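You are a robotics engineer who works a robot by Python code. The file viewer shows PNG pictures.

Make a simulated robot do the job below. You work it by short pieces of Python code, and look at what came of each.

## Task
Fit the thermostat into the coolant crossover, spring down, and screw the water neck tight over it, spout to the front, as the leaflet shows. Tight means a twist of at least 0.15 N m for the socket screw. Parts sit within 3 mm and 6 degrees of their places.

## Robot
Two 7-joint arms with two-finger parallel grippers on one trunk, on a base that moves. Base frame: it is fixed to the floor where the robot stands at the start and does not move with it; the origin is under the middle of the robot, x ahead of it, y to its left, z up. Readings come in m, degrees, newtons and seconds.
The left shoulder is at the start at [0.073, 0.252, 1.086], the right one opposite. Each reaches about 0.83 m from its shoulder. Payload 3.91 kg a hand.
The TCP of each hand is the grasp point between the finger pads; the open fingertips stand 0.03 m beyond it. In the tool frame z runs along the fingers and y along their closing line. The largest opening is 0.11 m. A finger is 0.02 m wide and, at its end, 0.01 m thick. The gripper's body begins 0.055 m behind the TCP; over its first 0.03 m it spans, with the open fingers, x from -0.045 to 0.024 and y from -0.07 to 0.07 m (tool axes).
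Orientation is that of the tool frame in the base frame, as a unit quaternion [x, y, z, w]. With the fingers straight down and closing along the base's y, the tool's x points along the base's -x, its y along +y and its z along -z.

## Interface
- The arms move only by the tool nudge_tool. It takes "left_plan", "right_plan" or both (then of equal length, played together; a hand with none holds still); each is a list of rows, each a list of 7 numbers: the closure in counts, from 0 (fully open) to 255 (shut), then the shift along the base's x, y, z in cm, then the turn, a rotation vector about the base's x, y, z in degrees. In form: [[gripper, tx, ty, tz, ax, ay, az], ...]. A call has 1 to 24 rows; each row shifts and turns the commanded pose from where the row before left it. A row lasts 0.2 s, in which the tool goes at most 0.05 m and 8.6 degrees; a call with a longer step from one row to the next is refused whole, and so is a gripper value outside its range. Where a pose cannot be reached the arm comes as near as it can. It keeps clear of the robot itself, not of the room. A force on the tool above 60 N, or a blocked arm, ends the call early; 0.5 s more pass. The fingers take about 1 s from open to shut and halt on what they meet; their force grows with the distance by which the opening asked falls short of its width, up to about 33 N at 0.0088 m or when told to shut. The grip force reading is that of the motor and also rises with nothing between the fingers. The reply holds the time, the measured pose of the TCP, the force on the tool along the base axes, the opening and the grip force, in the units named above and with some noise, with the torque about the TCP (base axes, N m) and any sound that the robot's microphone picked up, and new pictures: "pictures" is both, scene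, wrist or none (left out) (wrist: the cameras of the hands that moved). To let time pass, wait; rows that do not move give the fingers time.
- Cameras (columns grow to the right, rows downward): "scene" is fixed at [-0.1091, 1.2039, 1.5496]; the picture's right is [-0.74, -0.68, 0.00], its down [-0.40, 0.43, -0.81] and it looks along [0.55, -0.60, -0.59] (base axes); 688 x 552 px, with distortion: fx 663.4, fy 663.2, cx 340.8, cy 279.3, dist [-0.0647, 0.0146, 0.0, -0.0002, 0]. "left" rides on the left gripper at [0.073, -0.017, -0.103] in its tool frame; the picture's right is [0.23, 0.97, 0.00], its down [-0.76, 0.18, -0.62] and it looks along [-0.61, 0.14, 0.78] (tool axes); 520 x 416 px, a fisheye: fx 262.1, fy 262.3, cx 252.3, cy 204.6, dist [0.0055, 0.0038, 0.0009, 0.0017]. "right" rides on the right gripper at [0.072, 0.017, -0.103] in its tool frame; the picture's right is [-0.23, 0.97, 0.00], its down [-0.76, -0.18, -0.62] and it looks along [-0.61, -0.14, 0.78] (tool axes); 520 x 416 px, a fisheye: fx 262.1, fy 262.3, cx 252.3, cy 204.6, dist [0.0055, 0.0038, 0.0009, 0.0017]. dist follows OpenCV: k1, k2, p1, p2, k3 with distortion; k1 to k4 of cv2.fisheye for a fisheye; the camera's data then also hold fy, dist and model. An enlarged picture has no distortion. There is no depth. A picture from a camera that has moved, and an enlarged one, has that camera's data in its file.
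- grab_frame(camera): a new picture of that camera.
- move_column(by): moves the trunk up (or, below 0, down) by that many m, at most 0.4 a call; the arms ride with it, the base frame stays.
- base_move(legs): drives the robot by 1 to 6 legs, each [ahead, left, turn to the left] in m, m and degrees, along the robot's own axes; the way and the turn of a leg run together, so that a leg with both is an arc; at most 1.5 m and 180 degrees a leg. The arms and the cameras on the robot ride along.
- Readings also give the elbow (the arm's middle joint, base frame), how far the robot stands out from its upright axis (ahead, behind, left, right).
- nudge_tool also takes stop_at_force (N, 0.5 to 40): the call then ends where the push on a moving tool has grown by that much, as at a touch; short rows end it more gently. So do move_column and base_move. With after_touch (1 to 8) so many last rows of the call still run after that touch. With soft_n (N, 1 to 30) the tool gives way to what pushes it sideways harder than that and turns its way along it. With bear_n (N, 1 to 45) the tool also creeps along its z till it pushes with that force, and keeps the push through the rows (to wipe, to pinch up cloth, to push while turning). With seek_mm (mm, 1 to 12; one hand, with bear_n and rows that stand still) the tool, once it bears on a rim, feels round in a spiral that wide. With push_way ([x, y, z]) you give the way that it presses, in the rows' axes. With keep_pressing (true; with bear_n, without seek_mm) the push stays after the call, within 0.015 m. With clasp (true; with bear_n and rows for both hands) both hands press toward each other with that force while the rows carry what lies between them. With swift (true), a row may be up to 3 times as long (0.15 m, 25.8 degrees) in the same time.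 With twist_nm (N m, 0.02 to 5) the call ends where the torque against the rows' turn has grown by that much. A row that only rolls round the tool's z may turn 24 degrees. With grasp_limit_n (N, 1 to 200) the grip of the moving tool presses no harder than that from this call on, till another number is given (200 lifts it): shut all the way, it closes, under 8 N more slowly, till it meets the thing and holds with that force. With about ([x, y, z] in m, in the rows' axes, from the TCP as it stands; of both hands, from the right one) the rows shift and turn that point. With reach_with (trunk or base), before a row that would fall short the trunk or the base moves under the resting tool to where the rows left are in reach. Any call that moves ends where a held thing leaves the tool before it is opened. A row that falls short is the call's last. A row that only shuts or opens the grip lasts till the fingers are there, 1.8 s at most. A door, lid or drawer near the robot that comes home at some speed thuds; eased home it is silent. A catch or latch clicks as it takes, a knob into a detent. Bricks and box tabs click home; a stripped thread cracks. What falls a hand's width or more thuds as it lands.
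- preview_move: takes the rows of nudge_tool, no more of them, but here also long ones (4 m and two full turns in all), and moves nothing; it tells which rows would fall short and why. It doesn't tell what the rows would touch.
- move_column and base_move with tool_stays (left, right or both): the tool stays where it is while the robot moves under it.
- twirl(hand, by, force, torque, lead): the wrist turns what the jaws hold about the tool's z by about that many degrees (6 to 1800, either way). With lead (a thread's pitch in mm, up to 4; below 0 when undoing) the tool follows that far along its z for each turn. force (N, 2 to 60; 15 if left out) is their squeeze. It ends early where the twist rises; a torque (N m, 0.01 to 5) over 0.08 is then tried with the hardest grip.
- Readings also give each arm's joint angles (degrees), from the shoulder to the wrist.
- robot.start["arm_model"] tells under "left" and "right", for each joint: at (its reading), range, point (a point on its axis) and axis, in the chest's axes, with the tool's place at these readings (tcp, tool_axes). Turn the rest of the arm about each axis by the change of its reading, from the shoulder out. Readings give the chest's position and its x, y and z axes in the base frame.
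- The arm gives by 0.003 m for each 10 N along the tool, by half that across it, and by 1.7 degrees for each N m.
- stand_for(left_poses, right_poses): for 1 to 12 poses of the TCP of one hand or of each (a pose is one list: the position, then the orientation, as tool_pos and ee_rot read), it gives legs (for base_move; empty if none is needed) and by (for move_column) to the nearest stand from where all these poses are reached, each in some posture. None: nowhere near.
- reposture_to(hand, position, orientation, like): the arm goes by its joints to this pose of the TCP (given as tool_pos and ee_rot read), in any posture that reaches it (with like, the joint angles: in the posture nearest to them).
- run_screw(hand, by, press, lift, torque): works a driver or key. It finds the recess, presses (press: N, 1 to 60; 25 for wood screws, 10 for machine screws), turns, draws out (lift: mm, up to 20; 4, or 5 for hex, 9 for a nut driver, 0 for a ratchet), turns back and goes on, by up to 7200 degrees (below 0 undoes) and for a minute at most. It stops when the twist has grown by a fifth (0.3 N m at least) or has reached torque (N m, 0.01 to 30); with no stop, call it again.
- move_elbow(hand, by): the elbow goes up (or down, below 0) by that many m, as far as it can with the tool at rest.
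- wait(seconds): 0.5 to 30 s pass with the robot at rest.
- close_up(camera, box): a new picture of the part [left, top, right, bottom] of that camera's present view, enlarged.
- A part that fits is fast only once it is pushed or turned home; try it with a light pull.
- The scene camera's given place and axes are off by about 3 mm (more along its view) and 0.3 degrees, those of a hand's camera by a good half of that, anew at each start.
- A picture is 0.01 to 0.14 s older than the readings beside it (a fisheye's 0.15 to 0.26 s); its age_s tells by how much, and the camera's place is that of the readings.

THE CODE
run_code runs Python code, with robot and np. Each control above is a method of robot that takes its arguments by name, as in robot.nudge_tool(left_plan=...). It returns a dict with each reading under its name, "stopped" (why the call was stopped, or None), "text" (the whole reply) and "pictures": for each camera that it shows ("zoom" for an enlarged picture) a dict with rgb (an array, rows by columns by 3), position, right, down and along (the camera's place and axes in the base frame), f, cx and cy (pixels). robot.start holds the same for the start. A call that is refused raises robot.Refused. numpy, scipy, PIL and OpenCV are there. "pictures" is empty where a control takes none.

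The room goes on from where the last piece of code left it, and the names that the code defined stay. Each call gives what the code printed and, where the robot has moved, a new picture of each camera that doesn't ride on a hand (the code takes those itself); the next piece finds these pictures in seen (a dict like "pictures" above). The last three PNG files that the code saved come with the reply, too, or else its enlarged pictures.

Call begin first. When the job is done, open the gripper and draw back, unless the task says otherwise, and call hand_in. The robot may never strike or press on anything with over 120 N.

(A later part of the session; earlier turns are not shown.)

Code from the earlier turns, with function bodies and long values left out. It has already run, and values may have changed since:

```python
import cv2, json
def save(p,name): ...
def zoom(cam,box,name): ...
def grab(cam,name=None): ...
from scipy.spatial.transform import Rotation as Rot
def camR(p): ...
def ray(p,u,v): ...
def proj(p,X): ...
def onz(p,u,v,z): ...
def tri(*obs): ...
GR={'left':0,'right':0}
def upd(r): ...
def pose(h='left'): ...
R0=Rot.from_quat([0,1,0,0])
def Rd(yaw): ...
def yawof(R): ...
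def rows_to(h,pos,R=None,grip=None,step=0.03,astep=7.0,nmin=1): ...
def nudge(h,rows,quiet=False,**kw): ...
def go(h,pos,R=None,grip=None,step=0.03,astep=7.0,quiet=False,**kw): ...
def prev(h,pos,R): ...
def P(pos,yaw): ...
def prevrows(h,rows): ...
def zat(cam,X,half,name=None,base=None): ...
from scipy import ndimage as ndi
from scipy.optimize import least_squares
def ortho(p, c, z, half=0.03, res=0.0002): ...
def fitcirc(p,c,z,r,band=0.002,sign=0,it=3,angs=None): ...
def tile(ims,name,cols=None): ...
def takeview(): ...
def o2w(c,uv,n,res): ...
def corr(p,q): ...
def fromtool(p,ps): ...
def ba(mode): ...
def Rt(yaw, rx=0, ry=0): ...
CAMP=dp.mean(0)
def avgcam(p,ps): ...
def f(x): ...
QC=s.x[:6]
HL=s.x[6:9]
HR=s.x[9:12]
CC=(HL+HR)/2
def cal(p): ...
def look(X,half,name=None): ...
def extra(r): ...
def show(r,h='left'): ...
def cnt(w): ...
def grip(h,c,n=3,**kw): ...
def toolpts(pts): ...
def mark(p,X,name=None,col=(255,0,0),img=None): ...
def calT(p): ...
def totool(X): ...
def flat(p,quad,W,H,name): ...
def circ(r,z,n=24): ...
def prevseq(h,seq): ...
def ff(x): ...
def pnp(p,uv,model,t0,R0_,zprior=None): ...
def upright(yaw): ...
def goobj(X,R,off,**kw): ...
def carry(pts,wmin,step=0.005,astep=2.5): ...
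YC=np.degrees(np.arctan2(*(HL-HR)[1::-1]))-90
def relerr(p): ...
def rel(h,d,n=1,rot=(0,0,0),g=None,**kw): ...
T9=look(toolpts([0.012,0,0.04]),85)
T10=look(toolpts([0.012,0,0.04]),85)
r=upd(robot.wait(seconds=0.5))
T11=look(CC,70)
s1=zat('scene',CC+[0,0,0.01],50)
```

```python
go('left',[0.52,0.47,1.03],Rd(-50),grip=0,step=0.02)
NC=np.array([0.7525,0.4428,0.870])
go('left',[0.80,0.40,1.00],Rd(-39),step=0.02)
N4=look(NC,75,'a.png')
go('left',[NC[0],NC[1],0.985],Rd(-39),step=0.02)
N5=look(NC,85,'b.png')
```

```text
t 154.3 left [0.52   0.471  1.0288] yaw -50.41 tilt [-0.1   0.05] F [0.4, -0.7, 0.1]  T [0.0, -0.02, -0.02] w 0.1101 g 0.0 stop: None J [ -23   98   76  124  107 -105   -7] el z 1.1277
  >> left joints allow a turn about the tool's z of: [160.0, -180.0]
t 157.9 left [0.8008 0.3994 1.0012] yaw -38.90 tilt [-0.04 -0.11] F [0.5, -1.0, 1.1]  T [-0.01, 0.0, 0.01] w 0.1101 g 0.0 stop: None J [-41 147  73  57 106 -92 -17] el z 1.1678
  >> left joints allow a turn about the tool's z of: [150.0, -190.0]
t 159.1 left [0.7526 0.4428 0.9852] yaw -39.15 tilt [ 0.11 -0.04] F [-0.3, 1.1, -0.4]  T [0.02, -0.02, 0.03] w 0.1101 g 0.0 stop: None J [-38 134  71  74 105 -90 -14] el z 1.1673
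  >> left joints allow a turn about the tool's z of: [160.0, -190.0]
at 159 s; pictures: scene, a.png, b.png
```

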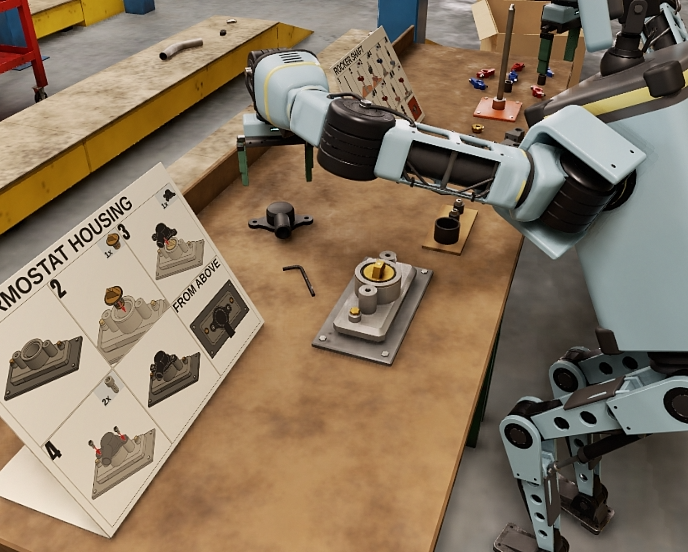

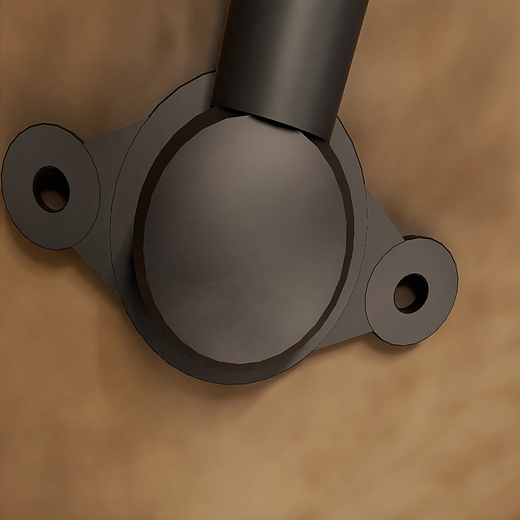

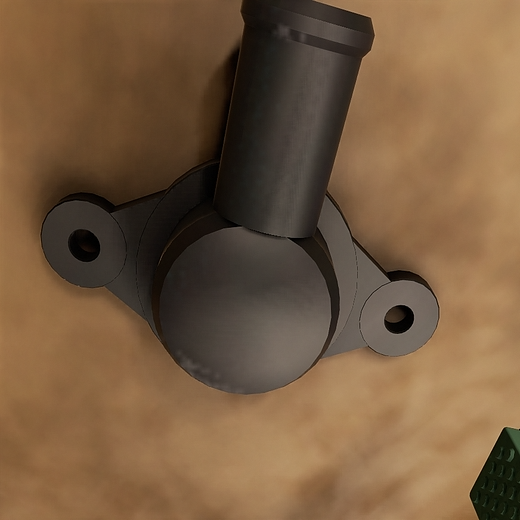

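```python
for p,g in ((N4,((51,189),(411,293))),(N5,((84,245),(399,319)))):
    for z in (0.868,0.870):
        cs=[fitcirc(p,onz(p,*uv,z),z,0.005,0.0015,sign=1) for uv in g]
        d=cs[1][0]-cs[0][0]; print(z,[(c[0],round(c[1]*1e3,2)) for c in cs],(cs[0][0]+cs[1][0])/2,np.linalg.norm(d),np.degrees(np.arctan2(d[1],d[0])))
for z in (0.896,0.900,0.904):
    for p,uvs in ((N4,[(142,245),(347,255),(250,363),(180,330),(170,150),(320,318),(335,170)]),(N5,[(160,305),(331,315),(245,394),(190,372),(305,372),(180,252)])):
        pts=np.array([onz(p,u,v,z) for u,v in uvs]); s=least_squares(lambda q:np.linalg.norm(pts[:,:2]-q[:2],axis=1)-q[2],[0.75,0.44,0.023]); print(z,s.x)
tile([ortho(N4,NC,0.870,0.075,0.0003),ortho(N5,NC,0.870,0.075,0.0003)],'a.png')
```

```text
0.868 [(array([0.7193, 0.401 , 0.868 ]), np.float64(4.97)), (array([0.7849, 0.4821, 0.868 ]), np.float64(4.96))] [0.7521 0.4415 0.868 ] 0.10435251931392263 51.0647854829497
0.87 [(array([0.7194, 0.4012, 0.87  ]), np.float64(4.92)), (array([0.7844, 0.4817, 0.87  ]), np.float64(4.92))] [0.7519 0.4415 0.87  ] 0.10346723046697542 51.06617277362987
0.868 [(array([0.7188, 0.3996, 0.868 ]), np.float64(4.97)), (array([0.7846, 0.4806, 0.868 ]), np.float64(4.95))] [0.7517 0.4401 0.868 ] 0.10436435710079109 50.887909930835846
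0.87 [(array([0.7185, 0.4003, 0.87  ]), np.float64(4.92)), (array([0.7837, 0.4806, 0.87  ]), np.float64(4.91))] [0.7511 0.4405 0.87  ] 0.10340912595468221 50.88857734882731
0.896 [0.7512 0.4422 0.0253]
0.896 [0.7516 0.4405 0.0251]
0.9 [0.7509 0.4421 0.0249]
0.9 [0.7502 0.4412 0.0246]
0.904 [0.7506 0.4419 0.0244]
0.904 [0.7489 0.442  0.024 ]
at 159 s; pictures: a.png
```

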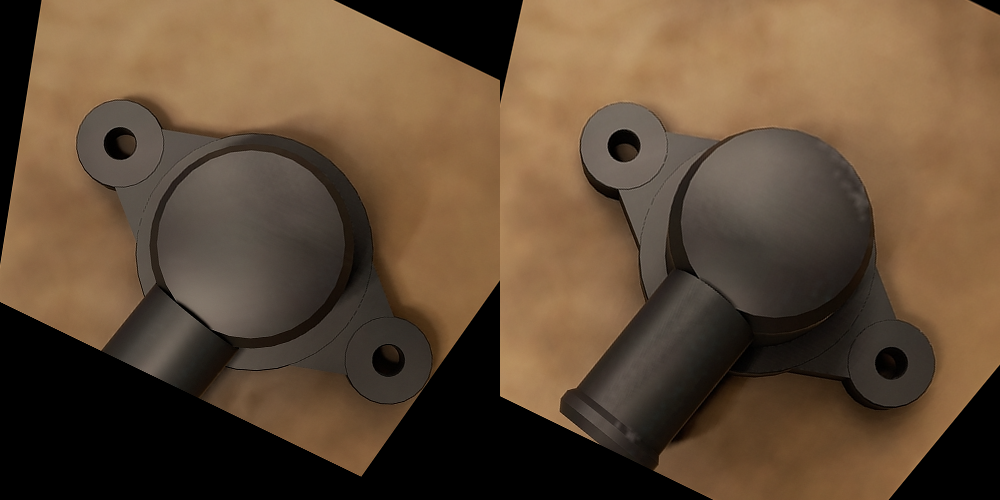

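```python
NC=np.array([0.7515,0.4410,0.870])
go('left',[NC[0],NC[1],0.94],Rd(-39),grip=cnt(0.074),step=0.008)
N6=look(NC,110,'a.png')
def neckholes(p,c,yaw,z):
    u=np.array([-np.sin(np.radians(yaw)),np.cos(np.radians(yaw)),0])
    return [fitcirc(p,np.array([c[0],c[1],z])+s*0.05175*u,z,0.0049,0.002,sign=1) for s in (-1,1)]
cs=neckholes(N6,NC,-39,0.870); print(cs,(cs[0][0]+cs[1][0])/2,totool((cs[0][0]+cs[1][0])/2))
```

```text
t 160.7 left [0.7506 0.4421 0.9387] yaw -39.15 tilt [-0.04 -0.11] F [-0.7, 0.0, 0.4]  T [0.0, 0.01, 0.0] w 0.0739 g 0.0 stop: None J [-42 133  69  76 104 -85 -13] el z 1.1489
  >> left joints allow a turn about the tool's z of: [160.0, -190.0]
[(array([0.7182, 0.4013, 0.87  ]), np.float64(0.004836149182374466), np.float64(0.06148301757693847)), (array([0.7824, 0.4804, 0.87  ]), np.float64(0.004839199428660639), np.float64(0.06153837747998629))] [0.7503 0.4408 0.87  ] [-0.0005 -0.001   0.0687]
at 161 s; pictures: scene, a.png
```

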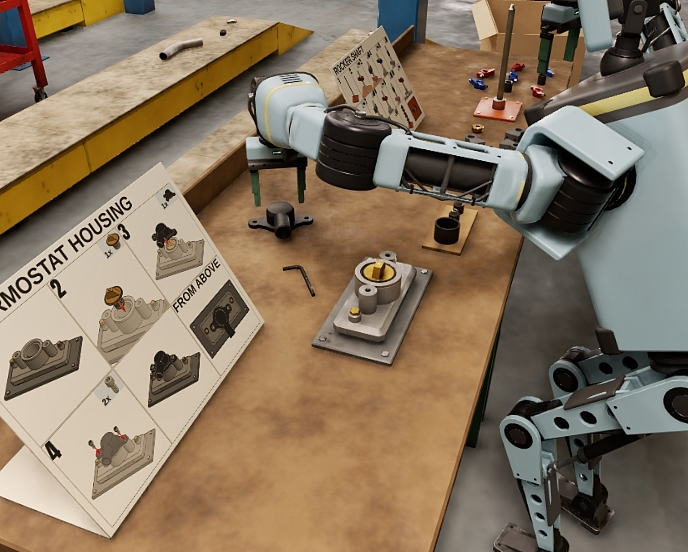

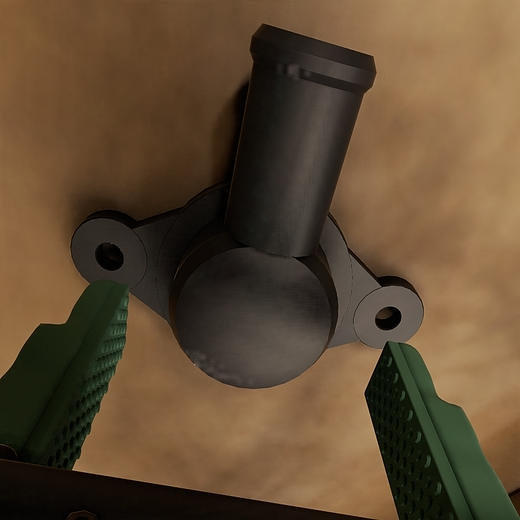

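```python
def relcam(p,R=None):
    # camera placed relative to the TCP (origin), base axes
    R=pose('left')[1] if R is None else R
    return corr(fromtool(p,(np.zeros(3),R)),QC)
SP=0.1035
def pair(p,c,yaw,z,r=0.0049,band=0.002,sign=1):
    u=np.array([-np.sin(np.radians(yaw)),np.cos(np.radians(yaw)),0])
    cs=[fitcirc(p,np.array([c[0],c[1],z])+s*SP/2*u,z,r,band,sign=sign) for s in (-1,1)]
    a,b=cs[0][0],cs[1][0]; k=SP/np.linalg.norm(b-a); o=p['position']
    return o+k*((a+b)/2-o),np.degrees(np.arctan2(*(b-a)[1::-1]))-90,[round(c[1]*k*1e3,2) for c in cs],[round(c[2],3) for c in cs]
q=relcam(N6,Rd(-39)); m=pair(q,[0,0],-39,-0.0705); print(m)
d=m[0]*1e3+[0,0,33.5]; print(d)
rel('left',d,10,stop_at_force=4)
N7=look(NC,120)
nudge('left',[[c,0,0,0,0,0,0] for c in (cnt(0.067),cnt(0.061),cnt(0.056),cnt(0.050),255,255)])
N8=look(NC,120); tile([N7['rgb'],N8['rgb']],'a.png'); zat('scene',NC+[0,0,0.02],55,'b.png');
```

```text
(array([ 0.0006, -0.0009, -0.0722]), np.float64(-38.97807008250366), [np.float64(4.92), np.float64(4.92)], [np.float64(0.059), np.float64(0.065)])
[  0.6329  -0.9451 -38.7274]
t 163.1 left [0.7535 0.4409 0.9004] yaw -39.15 tilt [-0.04 -0.11] F [-0.7, 0.1, 0.4]  T [-0.02, 0.01, -0.03] w 0.0739 g 0.0 stop: None J [-45 133  68  77 102 -81 -12] el z 1.1327
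  >> left joints allow a turn about the tool's z of: [160.0, -190.0]
t 165.3 left [0.7529 0.4415 0.8998] yaw -38.90 tilt [0.04 0.11] F [-0.2, 1.2, 1.5] [-0.17, -0.12, -0.12] T [-0.08, 0.13, -0.06] w 0.0555 g 32.2 stop: None J [-45 133  68  76 102 -81 -12] el z 1.127
  >> left joints allow a turn about the tool's z of: [160.0, -190.0]
at 165 s; pictures: scene, a.png, b.png
```

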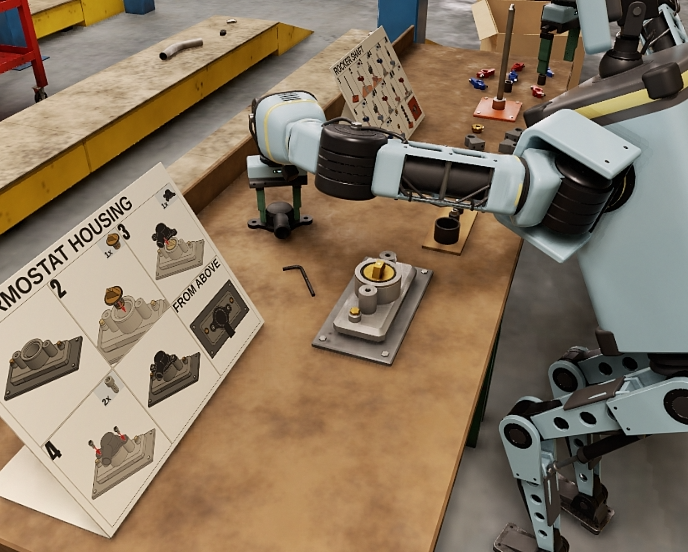

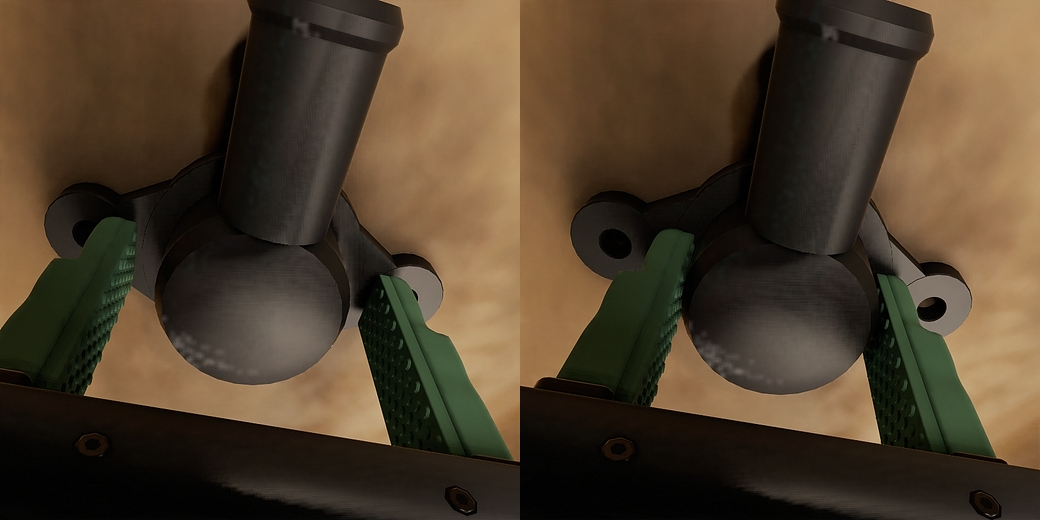

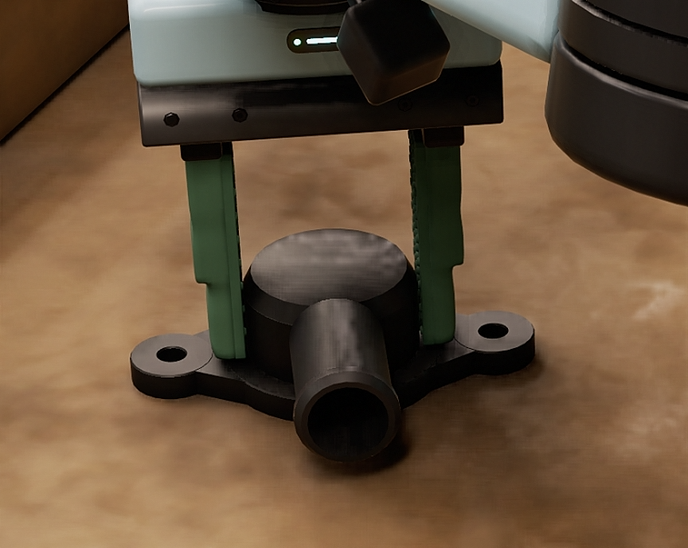

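```python
rel('left',[0,0,12],6,stop_at_force=10)
r=upd(robot.wait(seconds=2)); show(r)
def earviews():
    b=grab('left'); R=pose('left')[1]; out=[]
    for s in (-1,1):
        u,v=proj(relcam(b,R),R.apply([0,s*SP/2,0.0335]))
        out.append(robot.close_up(camera='left',box=[int(u-44),int(v-35-10),int(u+44),int(v+35-10)])['pictures']['zoom'])
    return out
def inhand(ev,z=-0.0335):
    cs=[]
    for p,s in zip(ev,(-1,1)):
        q=relcam(p,R0); cs.append(fitcirc(q,[0,s*SP/2],z,0.0049,0.002,sign=1))
    a,b=cs[0][0],cs[1][0]; k=SP/np.linalg.norm(b-a); o=q['position']
    return o+k*(a-o),o+k*(b-o),np.degrees(np.arctan2(*(b-a)[1::-1]))-90,[round(c[1]*k*1e3,2) for c in cs],[round(c[2],3) for c in cs]
ev=earviews(); print(inhand(ev)); tile([e['rgb'] for e in ev],'a.png'); zat('scene',NC+[0,0,0.02],55,'b.png');
```

```text
t 166.9 left [0.753  0.441  0.9135] yaw -38.90 tilt [0.15 0.07] F [-0.2, -0.1, -1.6]  T [0.0, -0.02, 0.01] w 0.0555 g 32.4 stop: None J [-44 133  69  76 103 -83 -12] el z 1.1369
  >> left joints allow a turn about the tool's z of: [160.0, -190.0]
t 168.9 left [0.7531 0.4408 0.9134] yaw -38.90 tilt [0.15 0.07] F [-0.2, -1.0, -2.4] [-0.06, 0.04, -1.76] T [-0.02, -0.01, 0.01] w 0.0555 g 32.9 stop: None J [-44 133  69  76 103 -83 -12] el z 1.1369
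(array([-0.0005, -0.0516, -0.0317]), array([-0.0005,  0.0519, -0.0317]), np.float64(-0.0054036592042479015), [np.float64(4.94), np.float64(4.93)], [np.float64(0.017), np.float64(0.021)])
at 169 s; pictures: scene, a.png, b.png
```

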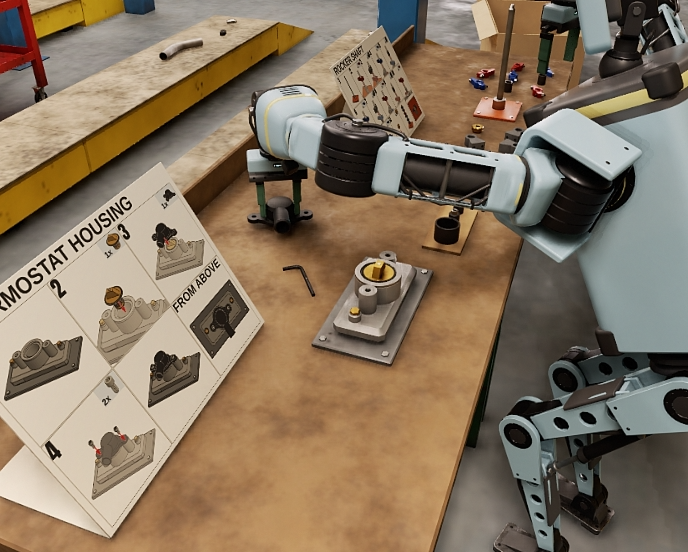

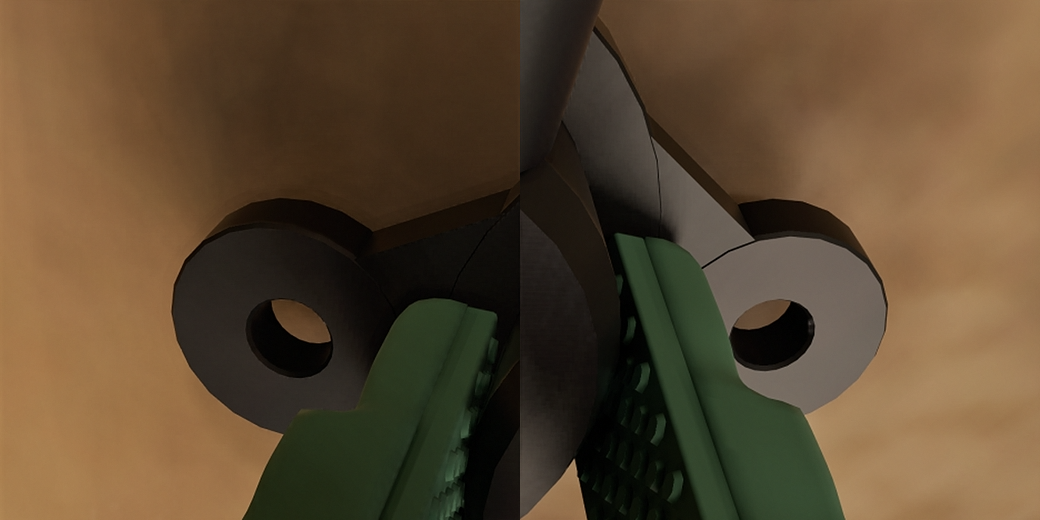

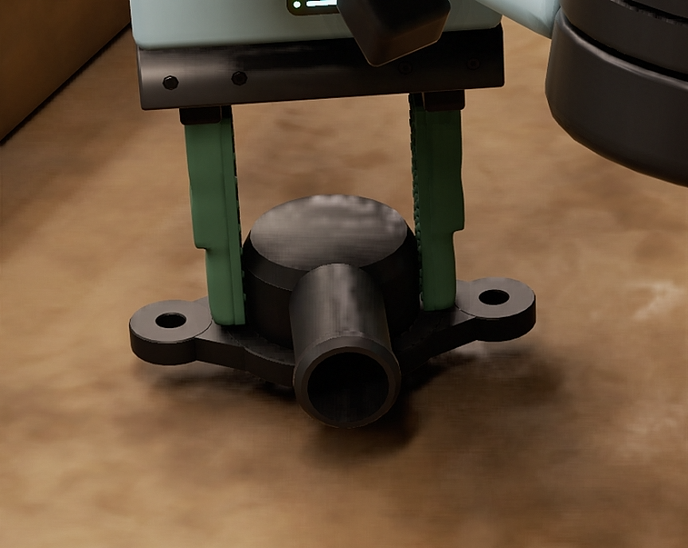

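```python
ok=carry([([0.745,0.443,0.945],Rd(-39)),([0.66,0.46,0.97],Rd(5)),([0.58,0.49,1.008],Rd(YC))],0.05)
if ok:
    r=upd(robot.move_elbow(hand='left',by=0.12)); show(r)
    print(inhand(earviews()))
zat('scene',toolpts([0,0,0.03]),70,'a.png');
```

```text
t 170.6 left [0.745  0.4424 0.9432] yaw -38.90 tilt [0.15 0.07] F [0.2, 0.0, -0.9]  T [-0.02, -0.01, -0.02] w 0.0555 g 32.5 stop: None J [-40 132  69  78 104 -86 -12] el z 1.1486
  >> left joints allow a turn about the tool's z of: [160.0, -190.0]
t 174.8 left [0.6604 0.4603 0.9701] yaw 5.16 tilt [-0.1  -0.35] F [0.6, 0.0, -2.2]  T [0.0, 0.0, 0.03] w 0.0555 g 32.2 stop: None J [-30 118  66  99 103 -89  39] el z 1.1587
  >> left joints allow a turn about the tool's z of: [210.0, -130.0]
t 178.9 left [0.5792 0.4904 1.0092] yaw 21.68 tilt [ 0.16 -0.2 ] F [0.1, 0.2, -2.1]  T [0.01, -0.03, 0.02] w 0.0555 g 32.6 stop: None J [-19 105  65 112 104 -99  57] el z 1.1427
  >> left joints allow a turn about the tool's z of: [230.0, -110.0]
t 181.0 left [0.5787 0.4896 1.009 ] yaw 21.68 tilt [ 0.16 -0.2 ] F [0.5, 0.1, -1.1]  T [0.02, -0.02, -0.02] w 0.0555 g 32.6 stop: None J [ 17 123  14 112 120 -76  48] el z 1.2579
(array([-0.0006, -0.0516, -0.0317]), array([-0.0005,  0.0519, -0.0317]), np.float64(-0.025185757310410395), [np.float64(4.94), np.float64(4.92)], [np.float64(0.017), np.float64(0.024)])
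at 181 s; pictures: scene, a.png
```

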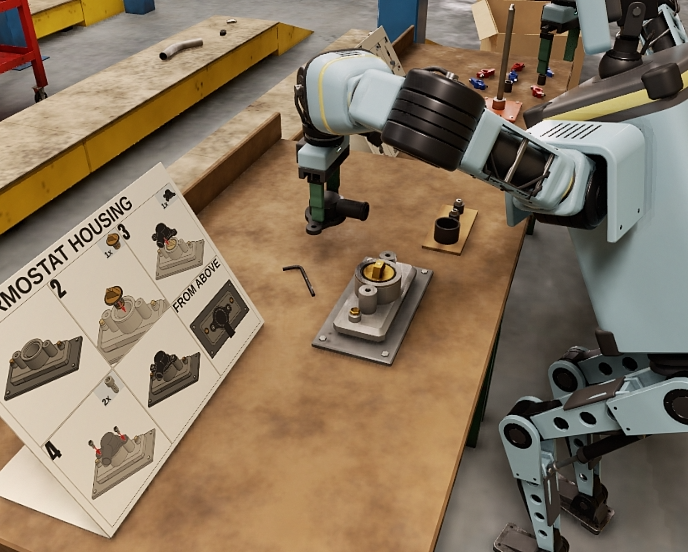

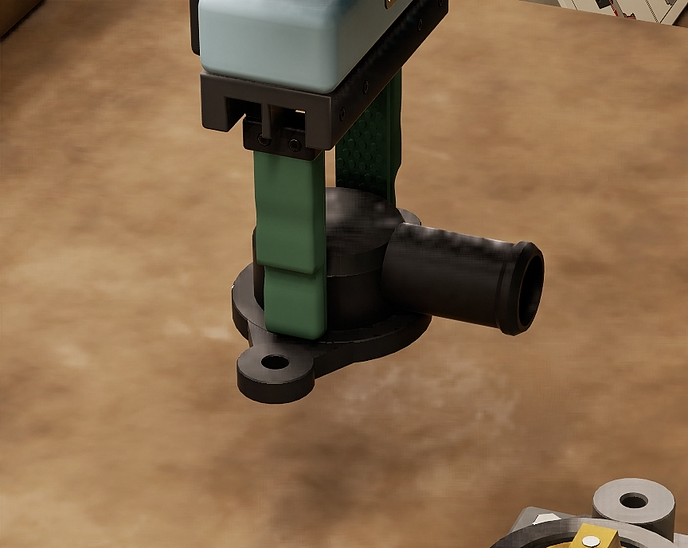

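```python
ok=carry([([CC[0],CC[1],1.006],Rd(YC))],0.05)
def bossviews(zrel):
    b=grab('left'); R=pose('left')[1]; out=[]
    for s in (-1,1):
        u,v=proj(relcam(b,R),R.apply([0,s*SP/2,-zrel]))
        out.append(robot.close_up(camera='left',box=[int(u-50),int(v-40),int(u+50),int(v+40)])['pictures']['zoom'])
    return out
zr=CC[2]-pose('left')[0][2]
bv=bossviews(zr); print(zr,inhand(bv,zr)); tile([e['rgb'] for e in bv],'a.png'); zat('scene',CC+[0,0,0.02],70,'b.png');
```

```text
t 187.8 left [0.4354 0.5198 1.0053] yaw 22.15 tilt [-0.04  0.23] F [-0.3, 0.9, -1.4]  T [0.03, -0.06, -0.02] w 0.0555 g 32.4 stop: None J [ 67 123 -29 134 117 -80  46] el z 1.2314
  >> left joints allow a turn about the tool's z of: [220.0, -140.0]
-0.06994083035362686 (array([-0.0017, -0.0521, -0.0696]), array([-0.0013,  0.0514, -0.0696]), np.float64(-0.2586447436590191), [np.float64(5.87), np.float64(6.44)], [np.float64(0.03), np.float64(0.02)])
at 188 s; pictures: scene, a.png, b.png
```

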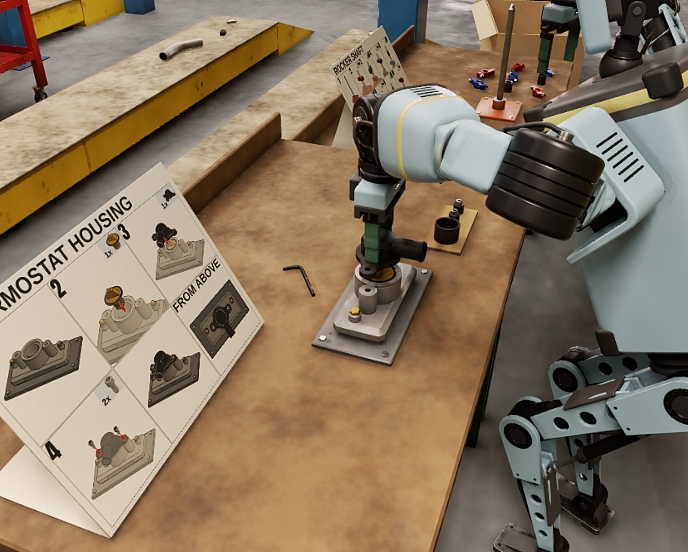

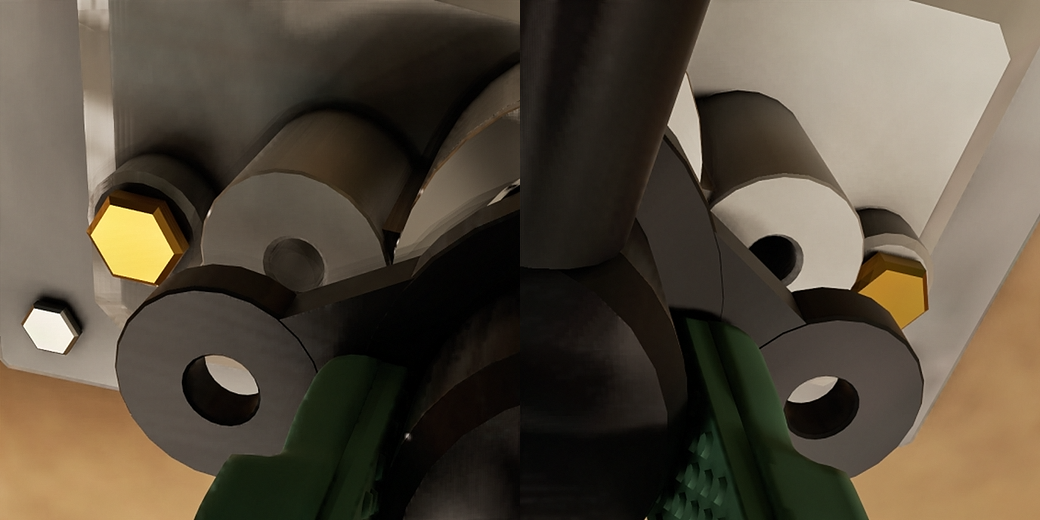

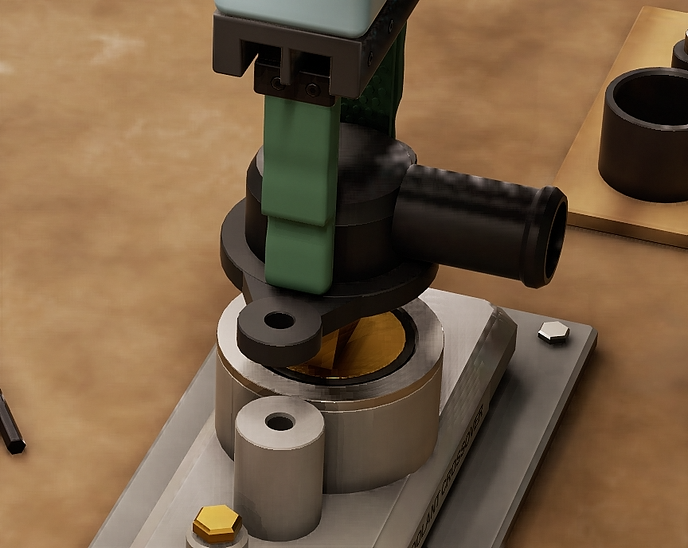

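```python
def edgepts(p,c,r,angs,band,sign=0):
    g=ndi.gaussian_filter(np.asarray(p['rgb']).astype(float).mean(2),0.7); th=np.radians(angs); rr=np.linspace(r-band,r+band,61)
    X=np.stack([c[0]+np.outer(np.cos(th),rr),c[1]+np.outer(np.sin(th),rr),np.full((len(th),61),c[2])],-1)
    uv=proj(p,X.reshape(-1,3)); v=ndi.map_coordinates(g,[uv[:,1],uv[:,0]],order=1,mode='nearest').reshape(len(th),61)
    d=np.gradient(v,axis=1); d=np.abs(d) if sign==0 else d*sign
    i=d.argmax(1); w=d.max(1); w=np.clip(w/np.percentile(w,60),0,1)
    P3=X[np.arange(len(th)),i]; return P3-p['position'],w
def fitmodel(specs,x0,bands=(0.002,0.001,0.0005),zw=0):
    # specs: (camera, local centre(3), radius, angles, sign); x = cx,cy,cz,yaw(deg)
    x=np.array(x0,float)
    def cen(x,l): return x[:3]+Rot.from_euler('z',x[3],degrees=True).apply(l)
    for band in bands:
        E=[edgepts(p,cen(x,l),r,a,band,sg) for p,l,r,a,sg in specs]
        def f(y):
            o=[]
            for (p,l,r,a,sg),(D,w) in zip(specs,E):
                c=cen(y,l); P3=p['position']+D*((c[2]-p['position'][2])/D[:,2:3]); o.append(w*(np.linalg.norm(P3[:,:2]-c[:2],axis=1)-r)*1e3)
            return np.r_[np.concatenate(o),(y[2]-x0[2])*1e3*zw]
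        s=least_squares(f,x,loss='cauchy',f_scale=0.1,x_scale=[1e-3,1e-3,1e-3,1]); x=s.x
    return x,np.median(np.abs(s.fun))
def bossfit(bv,z):
    q=[relcam(p,R0) for p in bv]
    sp=[(q[0],[0,-SP/2,0],0.0141,np.arange(120,275,3),0),(q[1],[0,SP/2,0],0.0141,np.arange(85,240,3),0),(q[0],[0,-SP/2,0],0.0049,np.arange(130,280,5),0),(q[1],[0,SP/2,0],0.0049,np.arange(80,200,5),1)]
    x,e=fitmodel(sp,[0,0,z,0])
    ims=[mark(qq,x[:3]+Rot.from_euler('z',x[3],degrees=True).apply(np.r_[circ(0.0141,0)+[0,s*SP/2,0],circ(0.0049,0,12)+[0,s*SP/2,0]])) for qq,s in zip(q,(-1,1))]
    tile(ims,'a.png'); return x,e
print(bossfit(bv,zr))
```

```text
(array([-0.003 ,  0.0007, -0.0699, -0.1584]), np.float64(0.06591724154329012))
at 188 s; pictures: a.png
```

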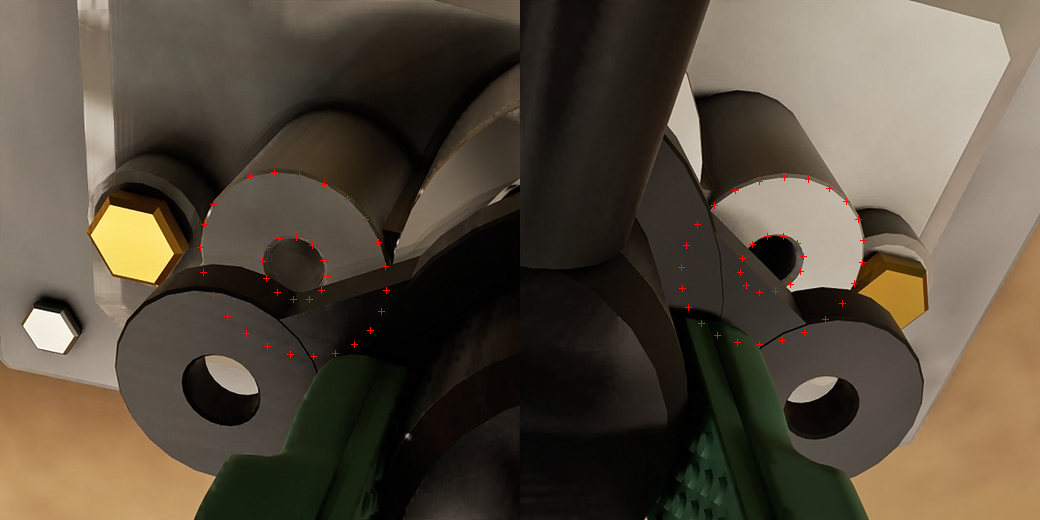

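```python
def relY(d,n=1,rz=0,**kw):
    v=Rot.from_euler('z',yawof(pose('left')[1]),degrees=True).apply(d); return rel('left',v,n,(0,0,rz),**kw)
relY([-2.45,0.55,-4],3,-0.14,stop_at_force=4)
r=relY([0,0,-16],8,stop_at_force=3)
bv=bossviews(-0.05)
q=[relcam(p,R0) for p in bv]
sp=[(q[0],[0,-SP/2,0],0.0141,np.arange(135,235,2),0),(q[1],[0,SP/2,0],0.0141,np.arange(120,215,2),0)]
x,e=fitmodel(sp,[-0.0005,0.0002,-0.0499,0],zw=1); print(x,e)
tile([mark(qq,x[:3]+Rot.from_euler('z',x[3],degrees=True).apply(np.r_[circ(0.0141,0)+[0,s*SP/2,0]])) for qq,s in zip(q,(-1,1))],'a.png')
print(inhand(bv,-0.0317)); zat('scene',CC+[0,0,0.02],55,'b.png');
```

```text
t 188.6 left [0.432  0.5201 1.0016] yaw 22.15 tilt [-0.04  0.23] F [-0.2, 0.9, -2.0]  T [0.03, -0.05, 0.01] w 0.0555 g 32.2 stop: None J [ 68 124 -30 134 117 -80  45] el z 1.2343
  >> left joints allow a turn about the tool's z of: [220.0, -140.0]
t 190.5 left [0.4325 0.5206 0.9871] yaw 22.15 tilt [-0.04  0.23] F [0.1, 0.0, -1.9]  T [0.0, -0.01, 0.04] w 0.0555 g 31.9 stop: None J [ 67 123 -33 136 114 -78  46] el z 1.2334
  >> left joints allow a turn about the tool's z of: [220.0, -140.0]
[-0.0003 -0.0012 -0.0516 -0.1326] 0.07603775687814862
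(array([-0.0005, -0.0516, -0.0317]), array([-0.0005,  0.0519, -0.0317]), np.float64(-0.004600138968783085), [np.float64(4.94), np.float64(4.93)], [np.float64(0.016), np.float64(0.022)])
at 191 s; pictures: scene, a.png, b.png
```

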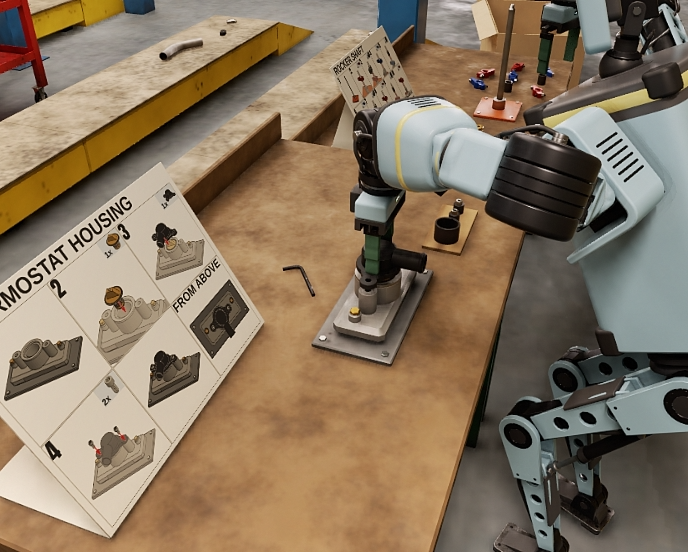

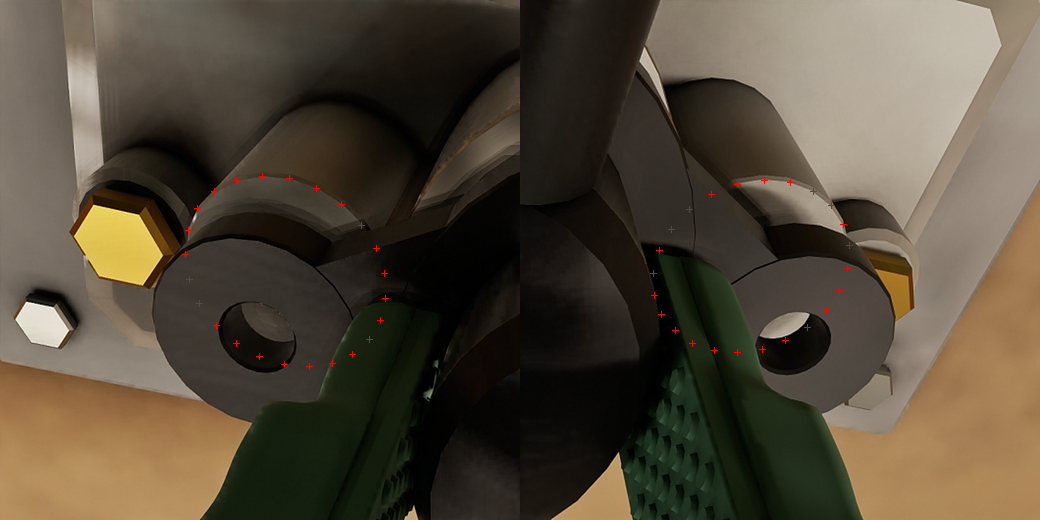

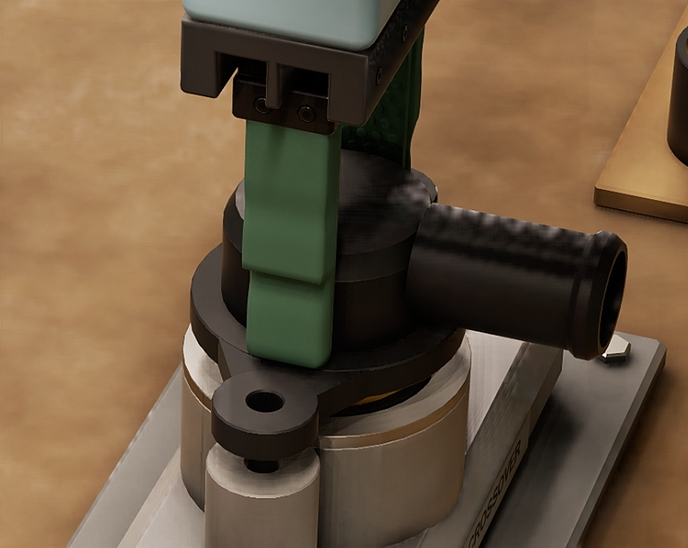

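```python
def bossfit2(z,zw=1):
    bv=bossviews(z); q=[relcam(p,R0) for p in bv]
    sp=[(q[0],[0,-SP/2,0],0.0141,np.arange(135,235,2),0),(q[1],[0,SP/2,0],0.0141,np.arange(120,215,2),0)]
    x,e=fitmodel(sp,[-0.0005,0.0002,z,0],bands=(0.0012,0.0008,0.0005),zw=zw); print(x,e)
    tile([mark(qq,x[:3]+Rot.from_euler('z',x[3],degrees=True).apply(np.r_[circ(0.0141,0)+[0,s*SP/2,0]])) for qq,s in zip(q,(-1,1))],'a.png')
    print(inhand(bv,-0.0317)); zat('scene',CC+[0,0,0.015],55,'b.png'); return x
r=relY([0.2,-1.3,-6.5],5,-0.1,stop_at_force=3)
x=bossfit2(-0.045)
```

```text
t 191.8 left [0.4336 0.5174 0.9797] yaw 22.15 tilt [-0.04  0.23] F [0.1, 0.4, -2.0]  T [0.01, -0.02, 0.04] w 0.0555 g 32.4 stop: None J [ 67 122 -33 136 113 -77  47] el z 1.2287
  >> left joints allow a turn about the tool's z of: [220.0, -140.0]
[-0.0004 -0.0002 -0.045  -0.1381] 0.06293667852892357
(array([-0.0005, -0.0516, -0.0317]), array([-0.0006,  0.0519, -0.0317]), np.float64(0.017492515273943354), [np.float64(4.91), np.float64(4.93)], [np.float64(0.025), np.float64(0.024)])
at 192 s; pictures: scene, a.png, b.png
```

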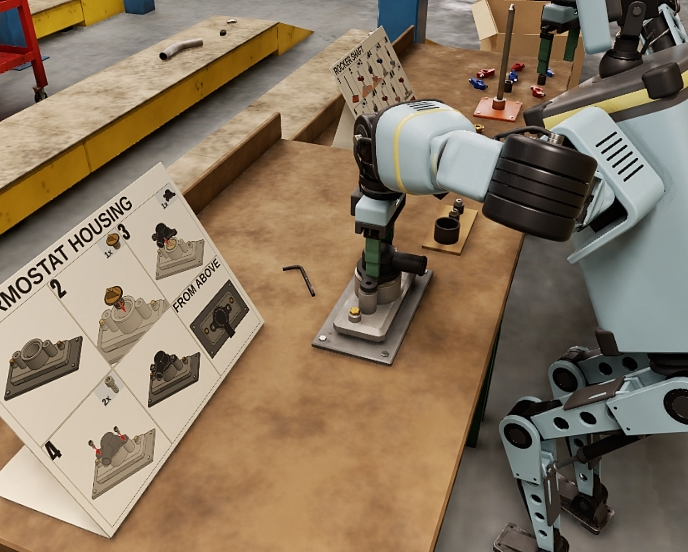

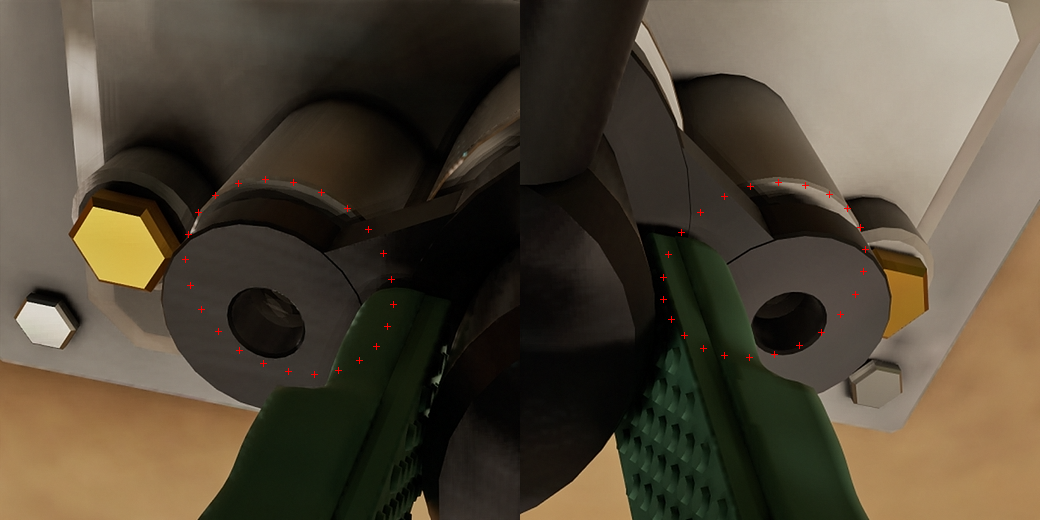

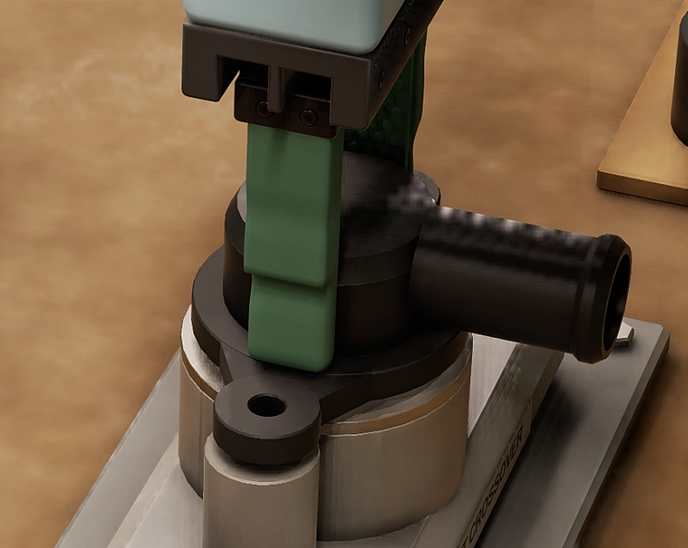

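```python
r=relY([0.1,-0.3,0],1,-0.1)
r=relY([0,0,-9],12,stop_at_force=5)
r=upd(robot.wait(seconds=0.5)); show(r)
x=bossfit2(-0.0408)
```

```text
t 192.1 left [0.4335 0.5174 0.9798] yaw 22.15 tilt [-0.04  0.23] F [-0.2, -1.1, -1.6]  T [-0.01, -0.01, -0.01] w 0.0555 g 32.3 stop: None J [ 67 122 -33 136 113 -77  47] el z 1.2287
  >> left joints allow a turn about the tool's z of: [220.0, -140.0]
t 194.8 left [0.4341 0.5187 0.9759] yaw 22.26 tilt [-0.02  0.11] F [-0.1, 0.7, -0.3]  T [-0.07, -0.06, 0.02] w 0.0555 g 32.4 stop: stopped in row 11 (left hand): the force on the tool changed by as much as was asked; the commanded pose now lies on the row's line, as far along as the tool got J [ 67 122 -34 136 113 -76  47] el z 1.2287
  >> left joints allow a turn about the tool's z of: [220.0, -140.0] | stopped in row 11 (left hand): the force on the tool changed by as much as was asked; the commanded pose now lies on the row's line, as far along as the tool got
t 195.3 left [0.4341 0.5187 0.9759] yaw 22.15 tilt [-0.02  0.11] F [-0.9, 0.5, -0.2] [0.26, 0.22, -0.57] T [-0.05, -0.03, 0.06] w 0.0555 g 32.5 stop: None J [ 67 122 -34 136 113 -76  47] el z 1.2302
[ 0.      0.0004 -0.0399 -0.1187] 0.06863327827523642
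(array([-0.0005, -0.0516, -0.0318]), array([-0.0005,  0.0519, -0.0318]), np.float64(0.02637176425818666), [np.float64(4.94), np.float64(4.93)], [np.float64(0.02), np.float64(0.02)])
at 195 s; pictures: scene, a.png, b.png
```

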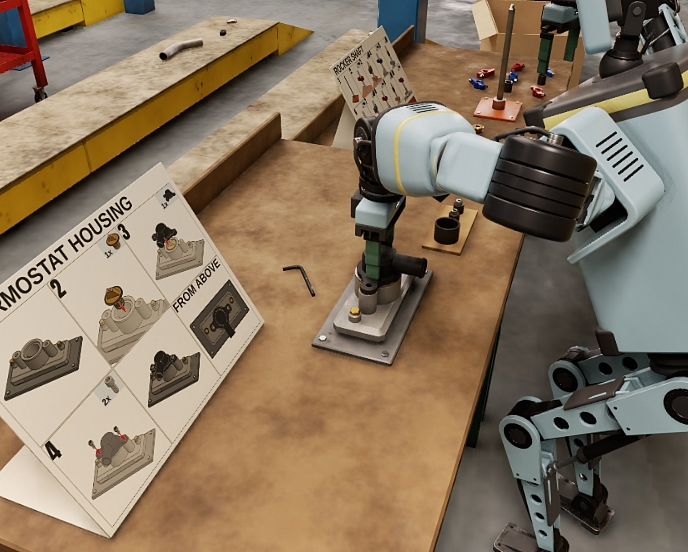

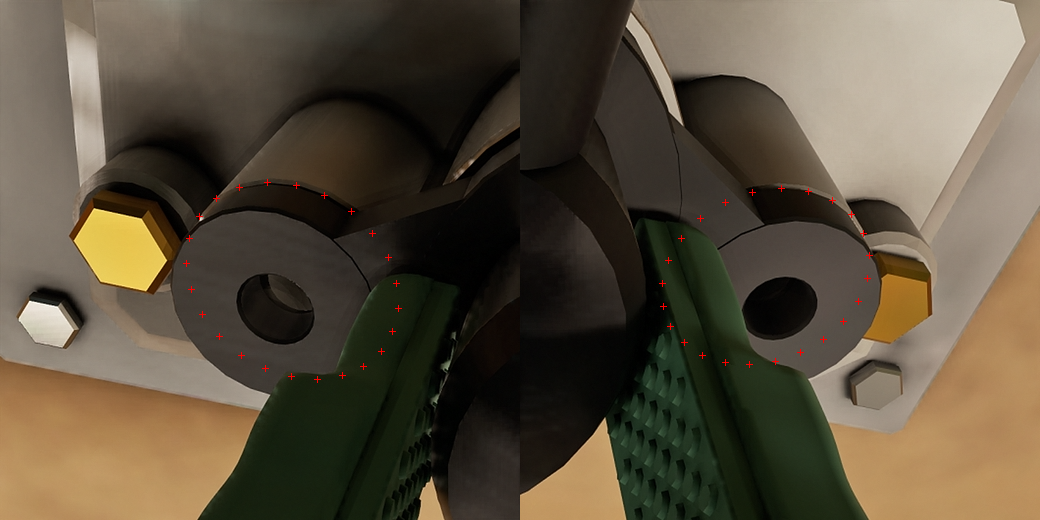

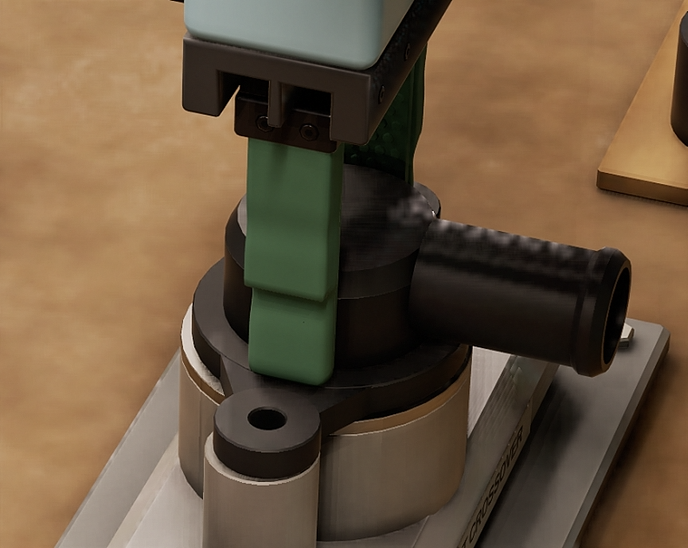

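```python
relY([0,0,-0.7],1)
nudge('left',[[c,0,0,0,0,0,0] for c in (cnt(0.048),cnt(0.052),cnt(0.056),cnt(0.060),cnt(0.066),cnt(0.07),cnt(0.07))])
rel('left',[0,0,50],8)
def camover(X,h,yaw):
    R=Rd(yaw); c=R.apply(CAMP); return np.array([X[0]-c[0],X[1]-c[1],h]),R
HV=[]
for H in (HL,HR):
    pos,R=camover(H,1.02,YC); go('left',pos,R,step=0.015); upd(robot.wait(seconds=0.5)); HV.append(look(H+[0,0,0.009],44))
tile([ortho(p,H,CC[2]+0.009,0.018,0.00007) for p,H in zip(HV,(HL,HR))],'a.png')
```

```text
t 195.5 left [0.4341 0.5187 0.9759] yaw 22.15 tilt [-0.02  0.11] F [-0.9, 0.0, -1.4]  T [-0.03, -0.05, 0.0] w 0.0555 g 32.6 stop: None J [ 67 122 -34 136 113 -76  47] el z 1.2302
  >> left joints allow a turn about the tool's z of: [220.0, -140.0]
t 197.5 left [0.4339 0.5185 0.9759] yaw 22.15 tilt [-0.16  0.2 ] F [-0.3, -0.3, 0.6] [-0.26, 0.24, 0.2] T [-0.03, 0.01, -0.02] w 0.0702 g 0.0 stop: None J [ 66 122 -34 136 112 -76  47] el z 1.2281
  >> left joints allow a turn about the tool's z of: [220.0, -140.0]
t 199.5 left [0.4336 0.5183 1.0246] yaw 22.26 tilt [-0.34 -0.07] F [-0.7, -0.2, -0.5]  T [0.01, -0.01, 0.01] w 0.0702 g 0.0 stop: None J [ 68 124 -26 133 120 -83  45] el z 1.2402
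  >> left joints allow a turn about the tool's z of: [230.0, -140.0]
t 201.3 left [0.4743 0.6108 1.0188] yaw 22.26 tilt [-0.22 -0.04] F [0.0, 0.5, 0.0]  T [0.03, 0.0, -0.02] w 0.0702 g 0.0 stop: None J [ 63 119 -30 114 114 -86  30] el z 1.2167
  >> left joints allow a turn about the tool's z of: [200.0, -160.0]
t 203.6 left [0.5145 0.5129 1.0209] yaw 21.90 tilt [0.41 0.31] F [0.4, -0.1, 0.0]  T [0.01, 0.0, -0.02] w 0.0702 g 0.1 stop: None J [ 41 115  -2 121 115 -85  49] el z 1.2243
  >> left joints allow a turn about the tool's z of: [220.0, -140.0]
at 204 s; pictures: scene, a.png
```

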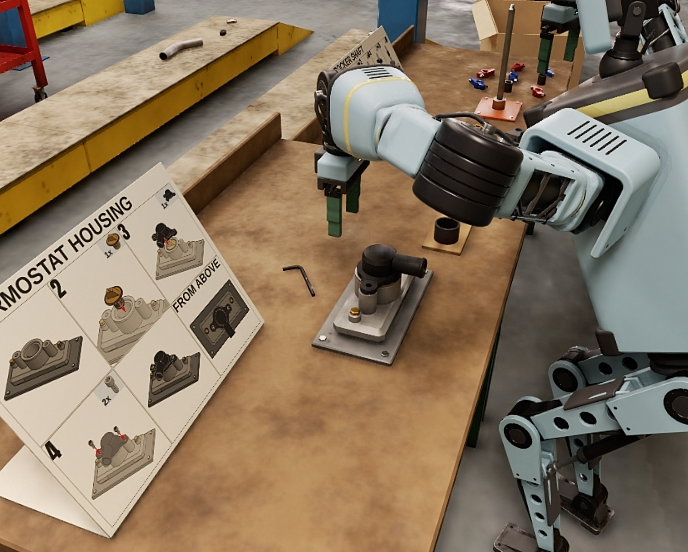

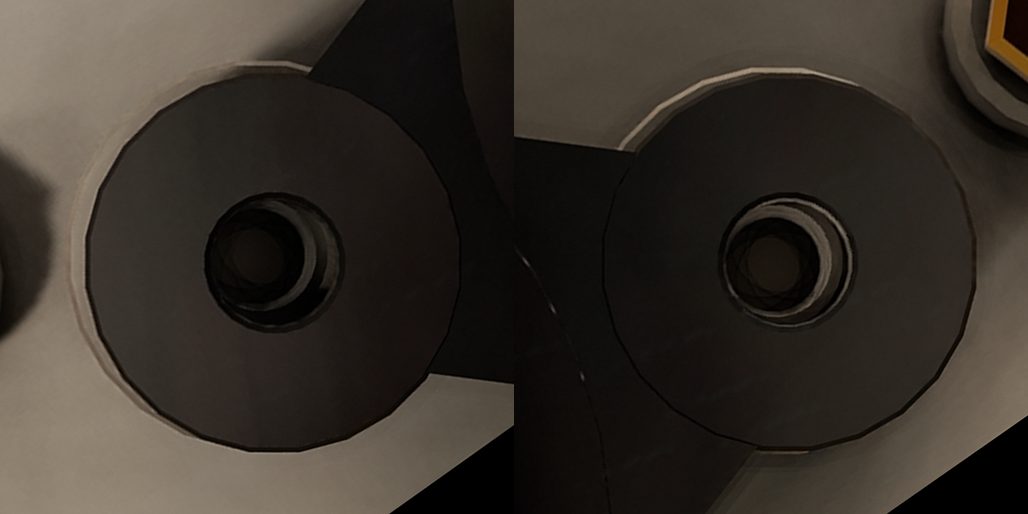

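```python
def holeoff(p,H):
    z=CC[2]+0.009
    c1,r1,e1=fitcirc(p,H,z,0.0132,0.002)
    c1b,r1b,e1b=fitcirc(p,c1,z,0.0049,0.0004,sign=1)
    im=ortho(p,c1,z,0.008,0.00003).astype(float); im=np.clip(255*(im/110)**0.7,0,255).astype(np.uint8)
    n=im.shape[0]; cv2.drawMarker(im,(n//2,n//2),(255,0,0),cv2.MARKER_CROSS,15,1)
    print('ear',c1,r1*1e3,e1,'hole',c1b,r1b*1e3,'cam',p['position']-c1)
    return c1,im
o=[holeoff(p,H) for p,H in zip(HV,(HL,HR))]
tile([x[1] for x in o],'a.png')
```

```text
ear [0.4134 0.566  0.9444] 13.291712808011013 0.040653942883839334 hole [0.4134 0.566  0.9444] 4.926594301302598 cam [-0.      0.0018  0.1781]
ear [0.4525 0.4702 0.9444] 13.281709033539332 0.050365671189677094 hole [0.4524 0.4702 0.9444] 4.267241659409079 cam [-0.0019  0.0016  0.1789]
at 204 s; pictures: a.png
```

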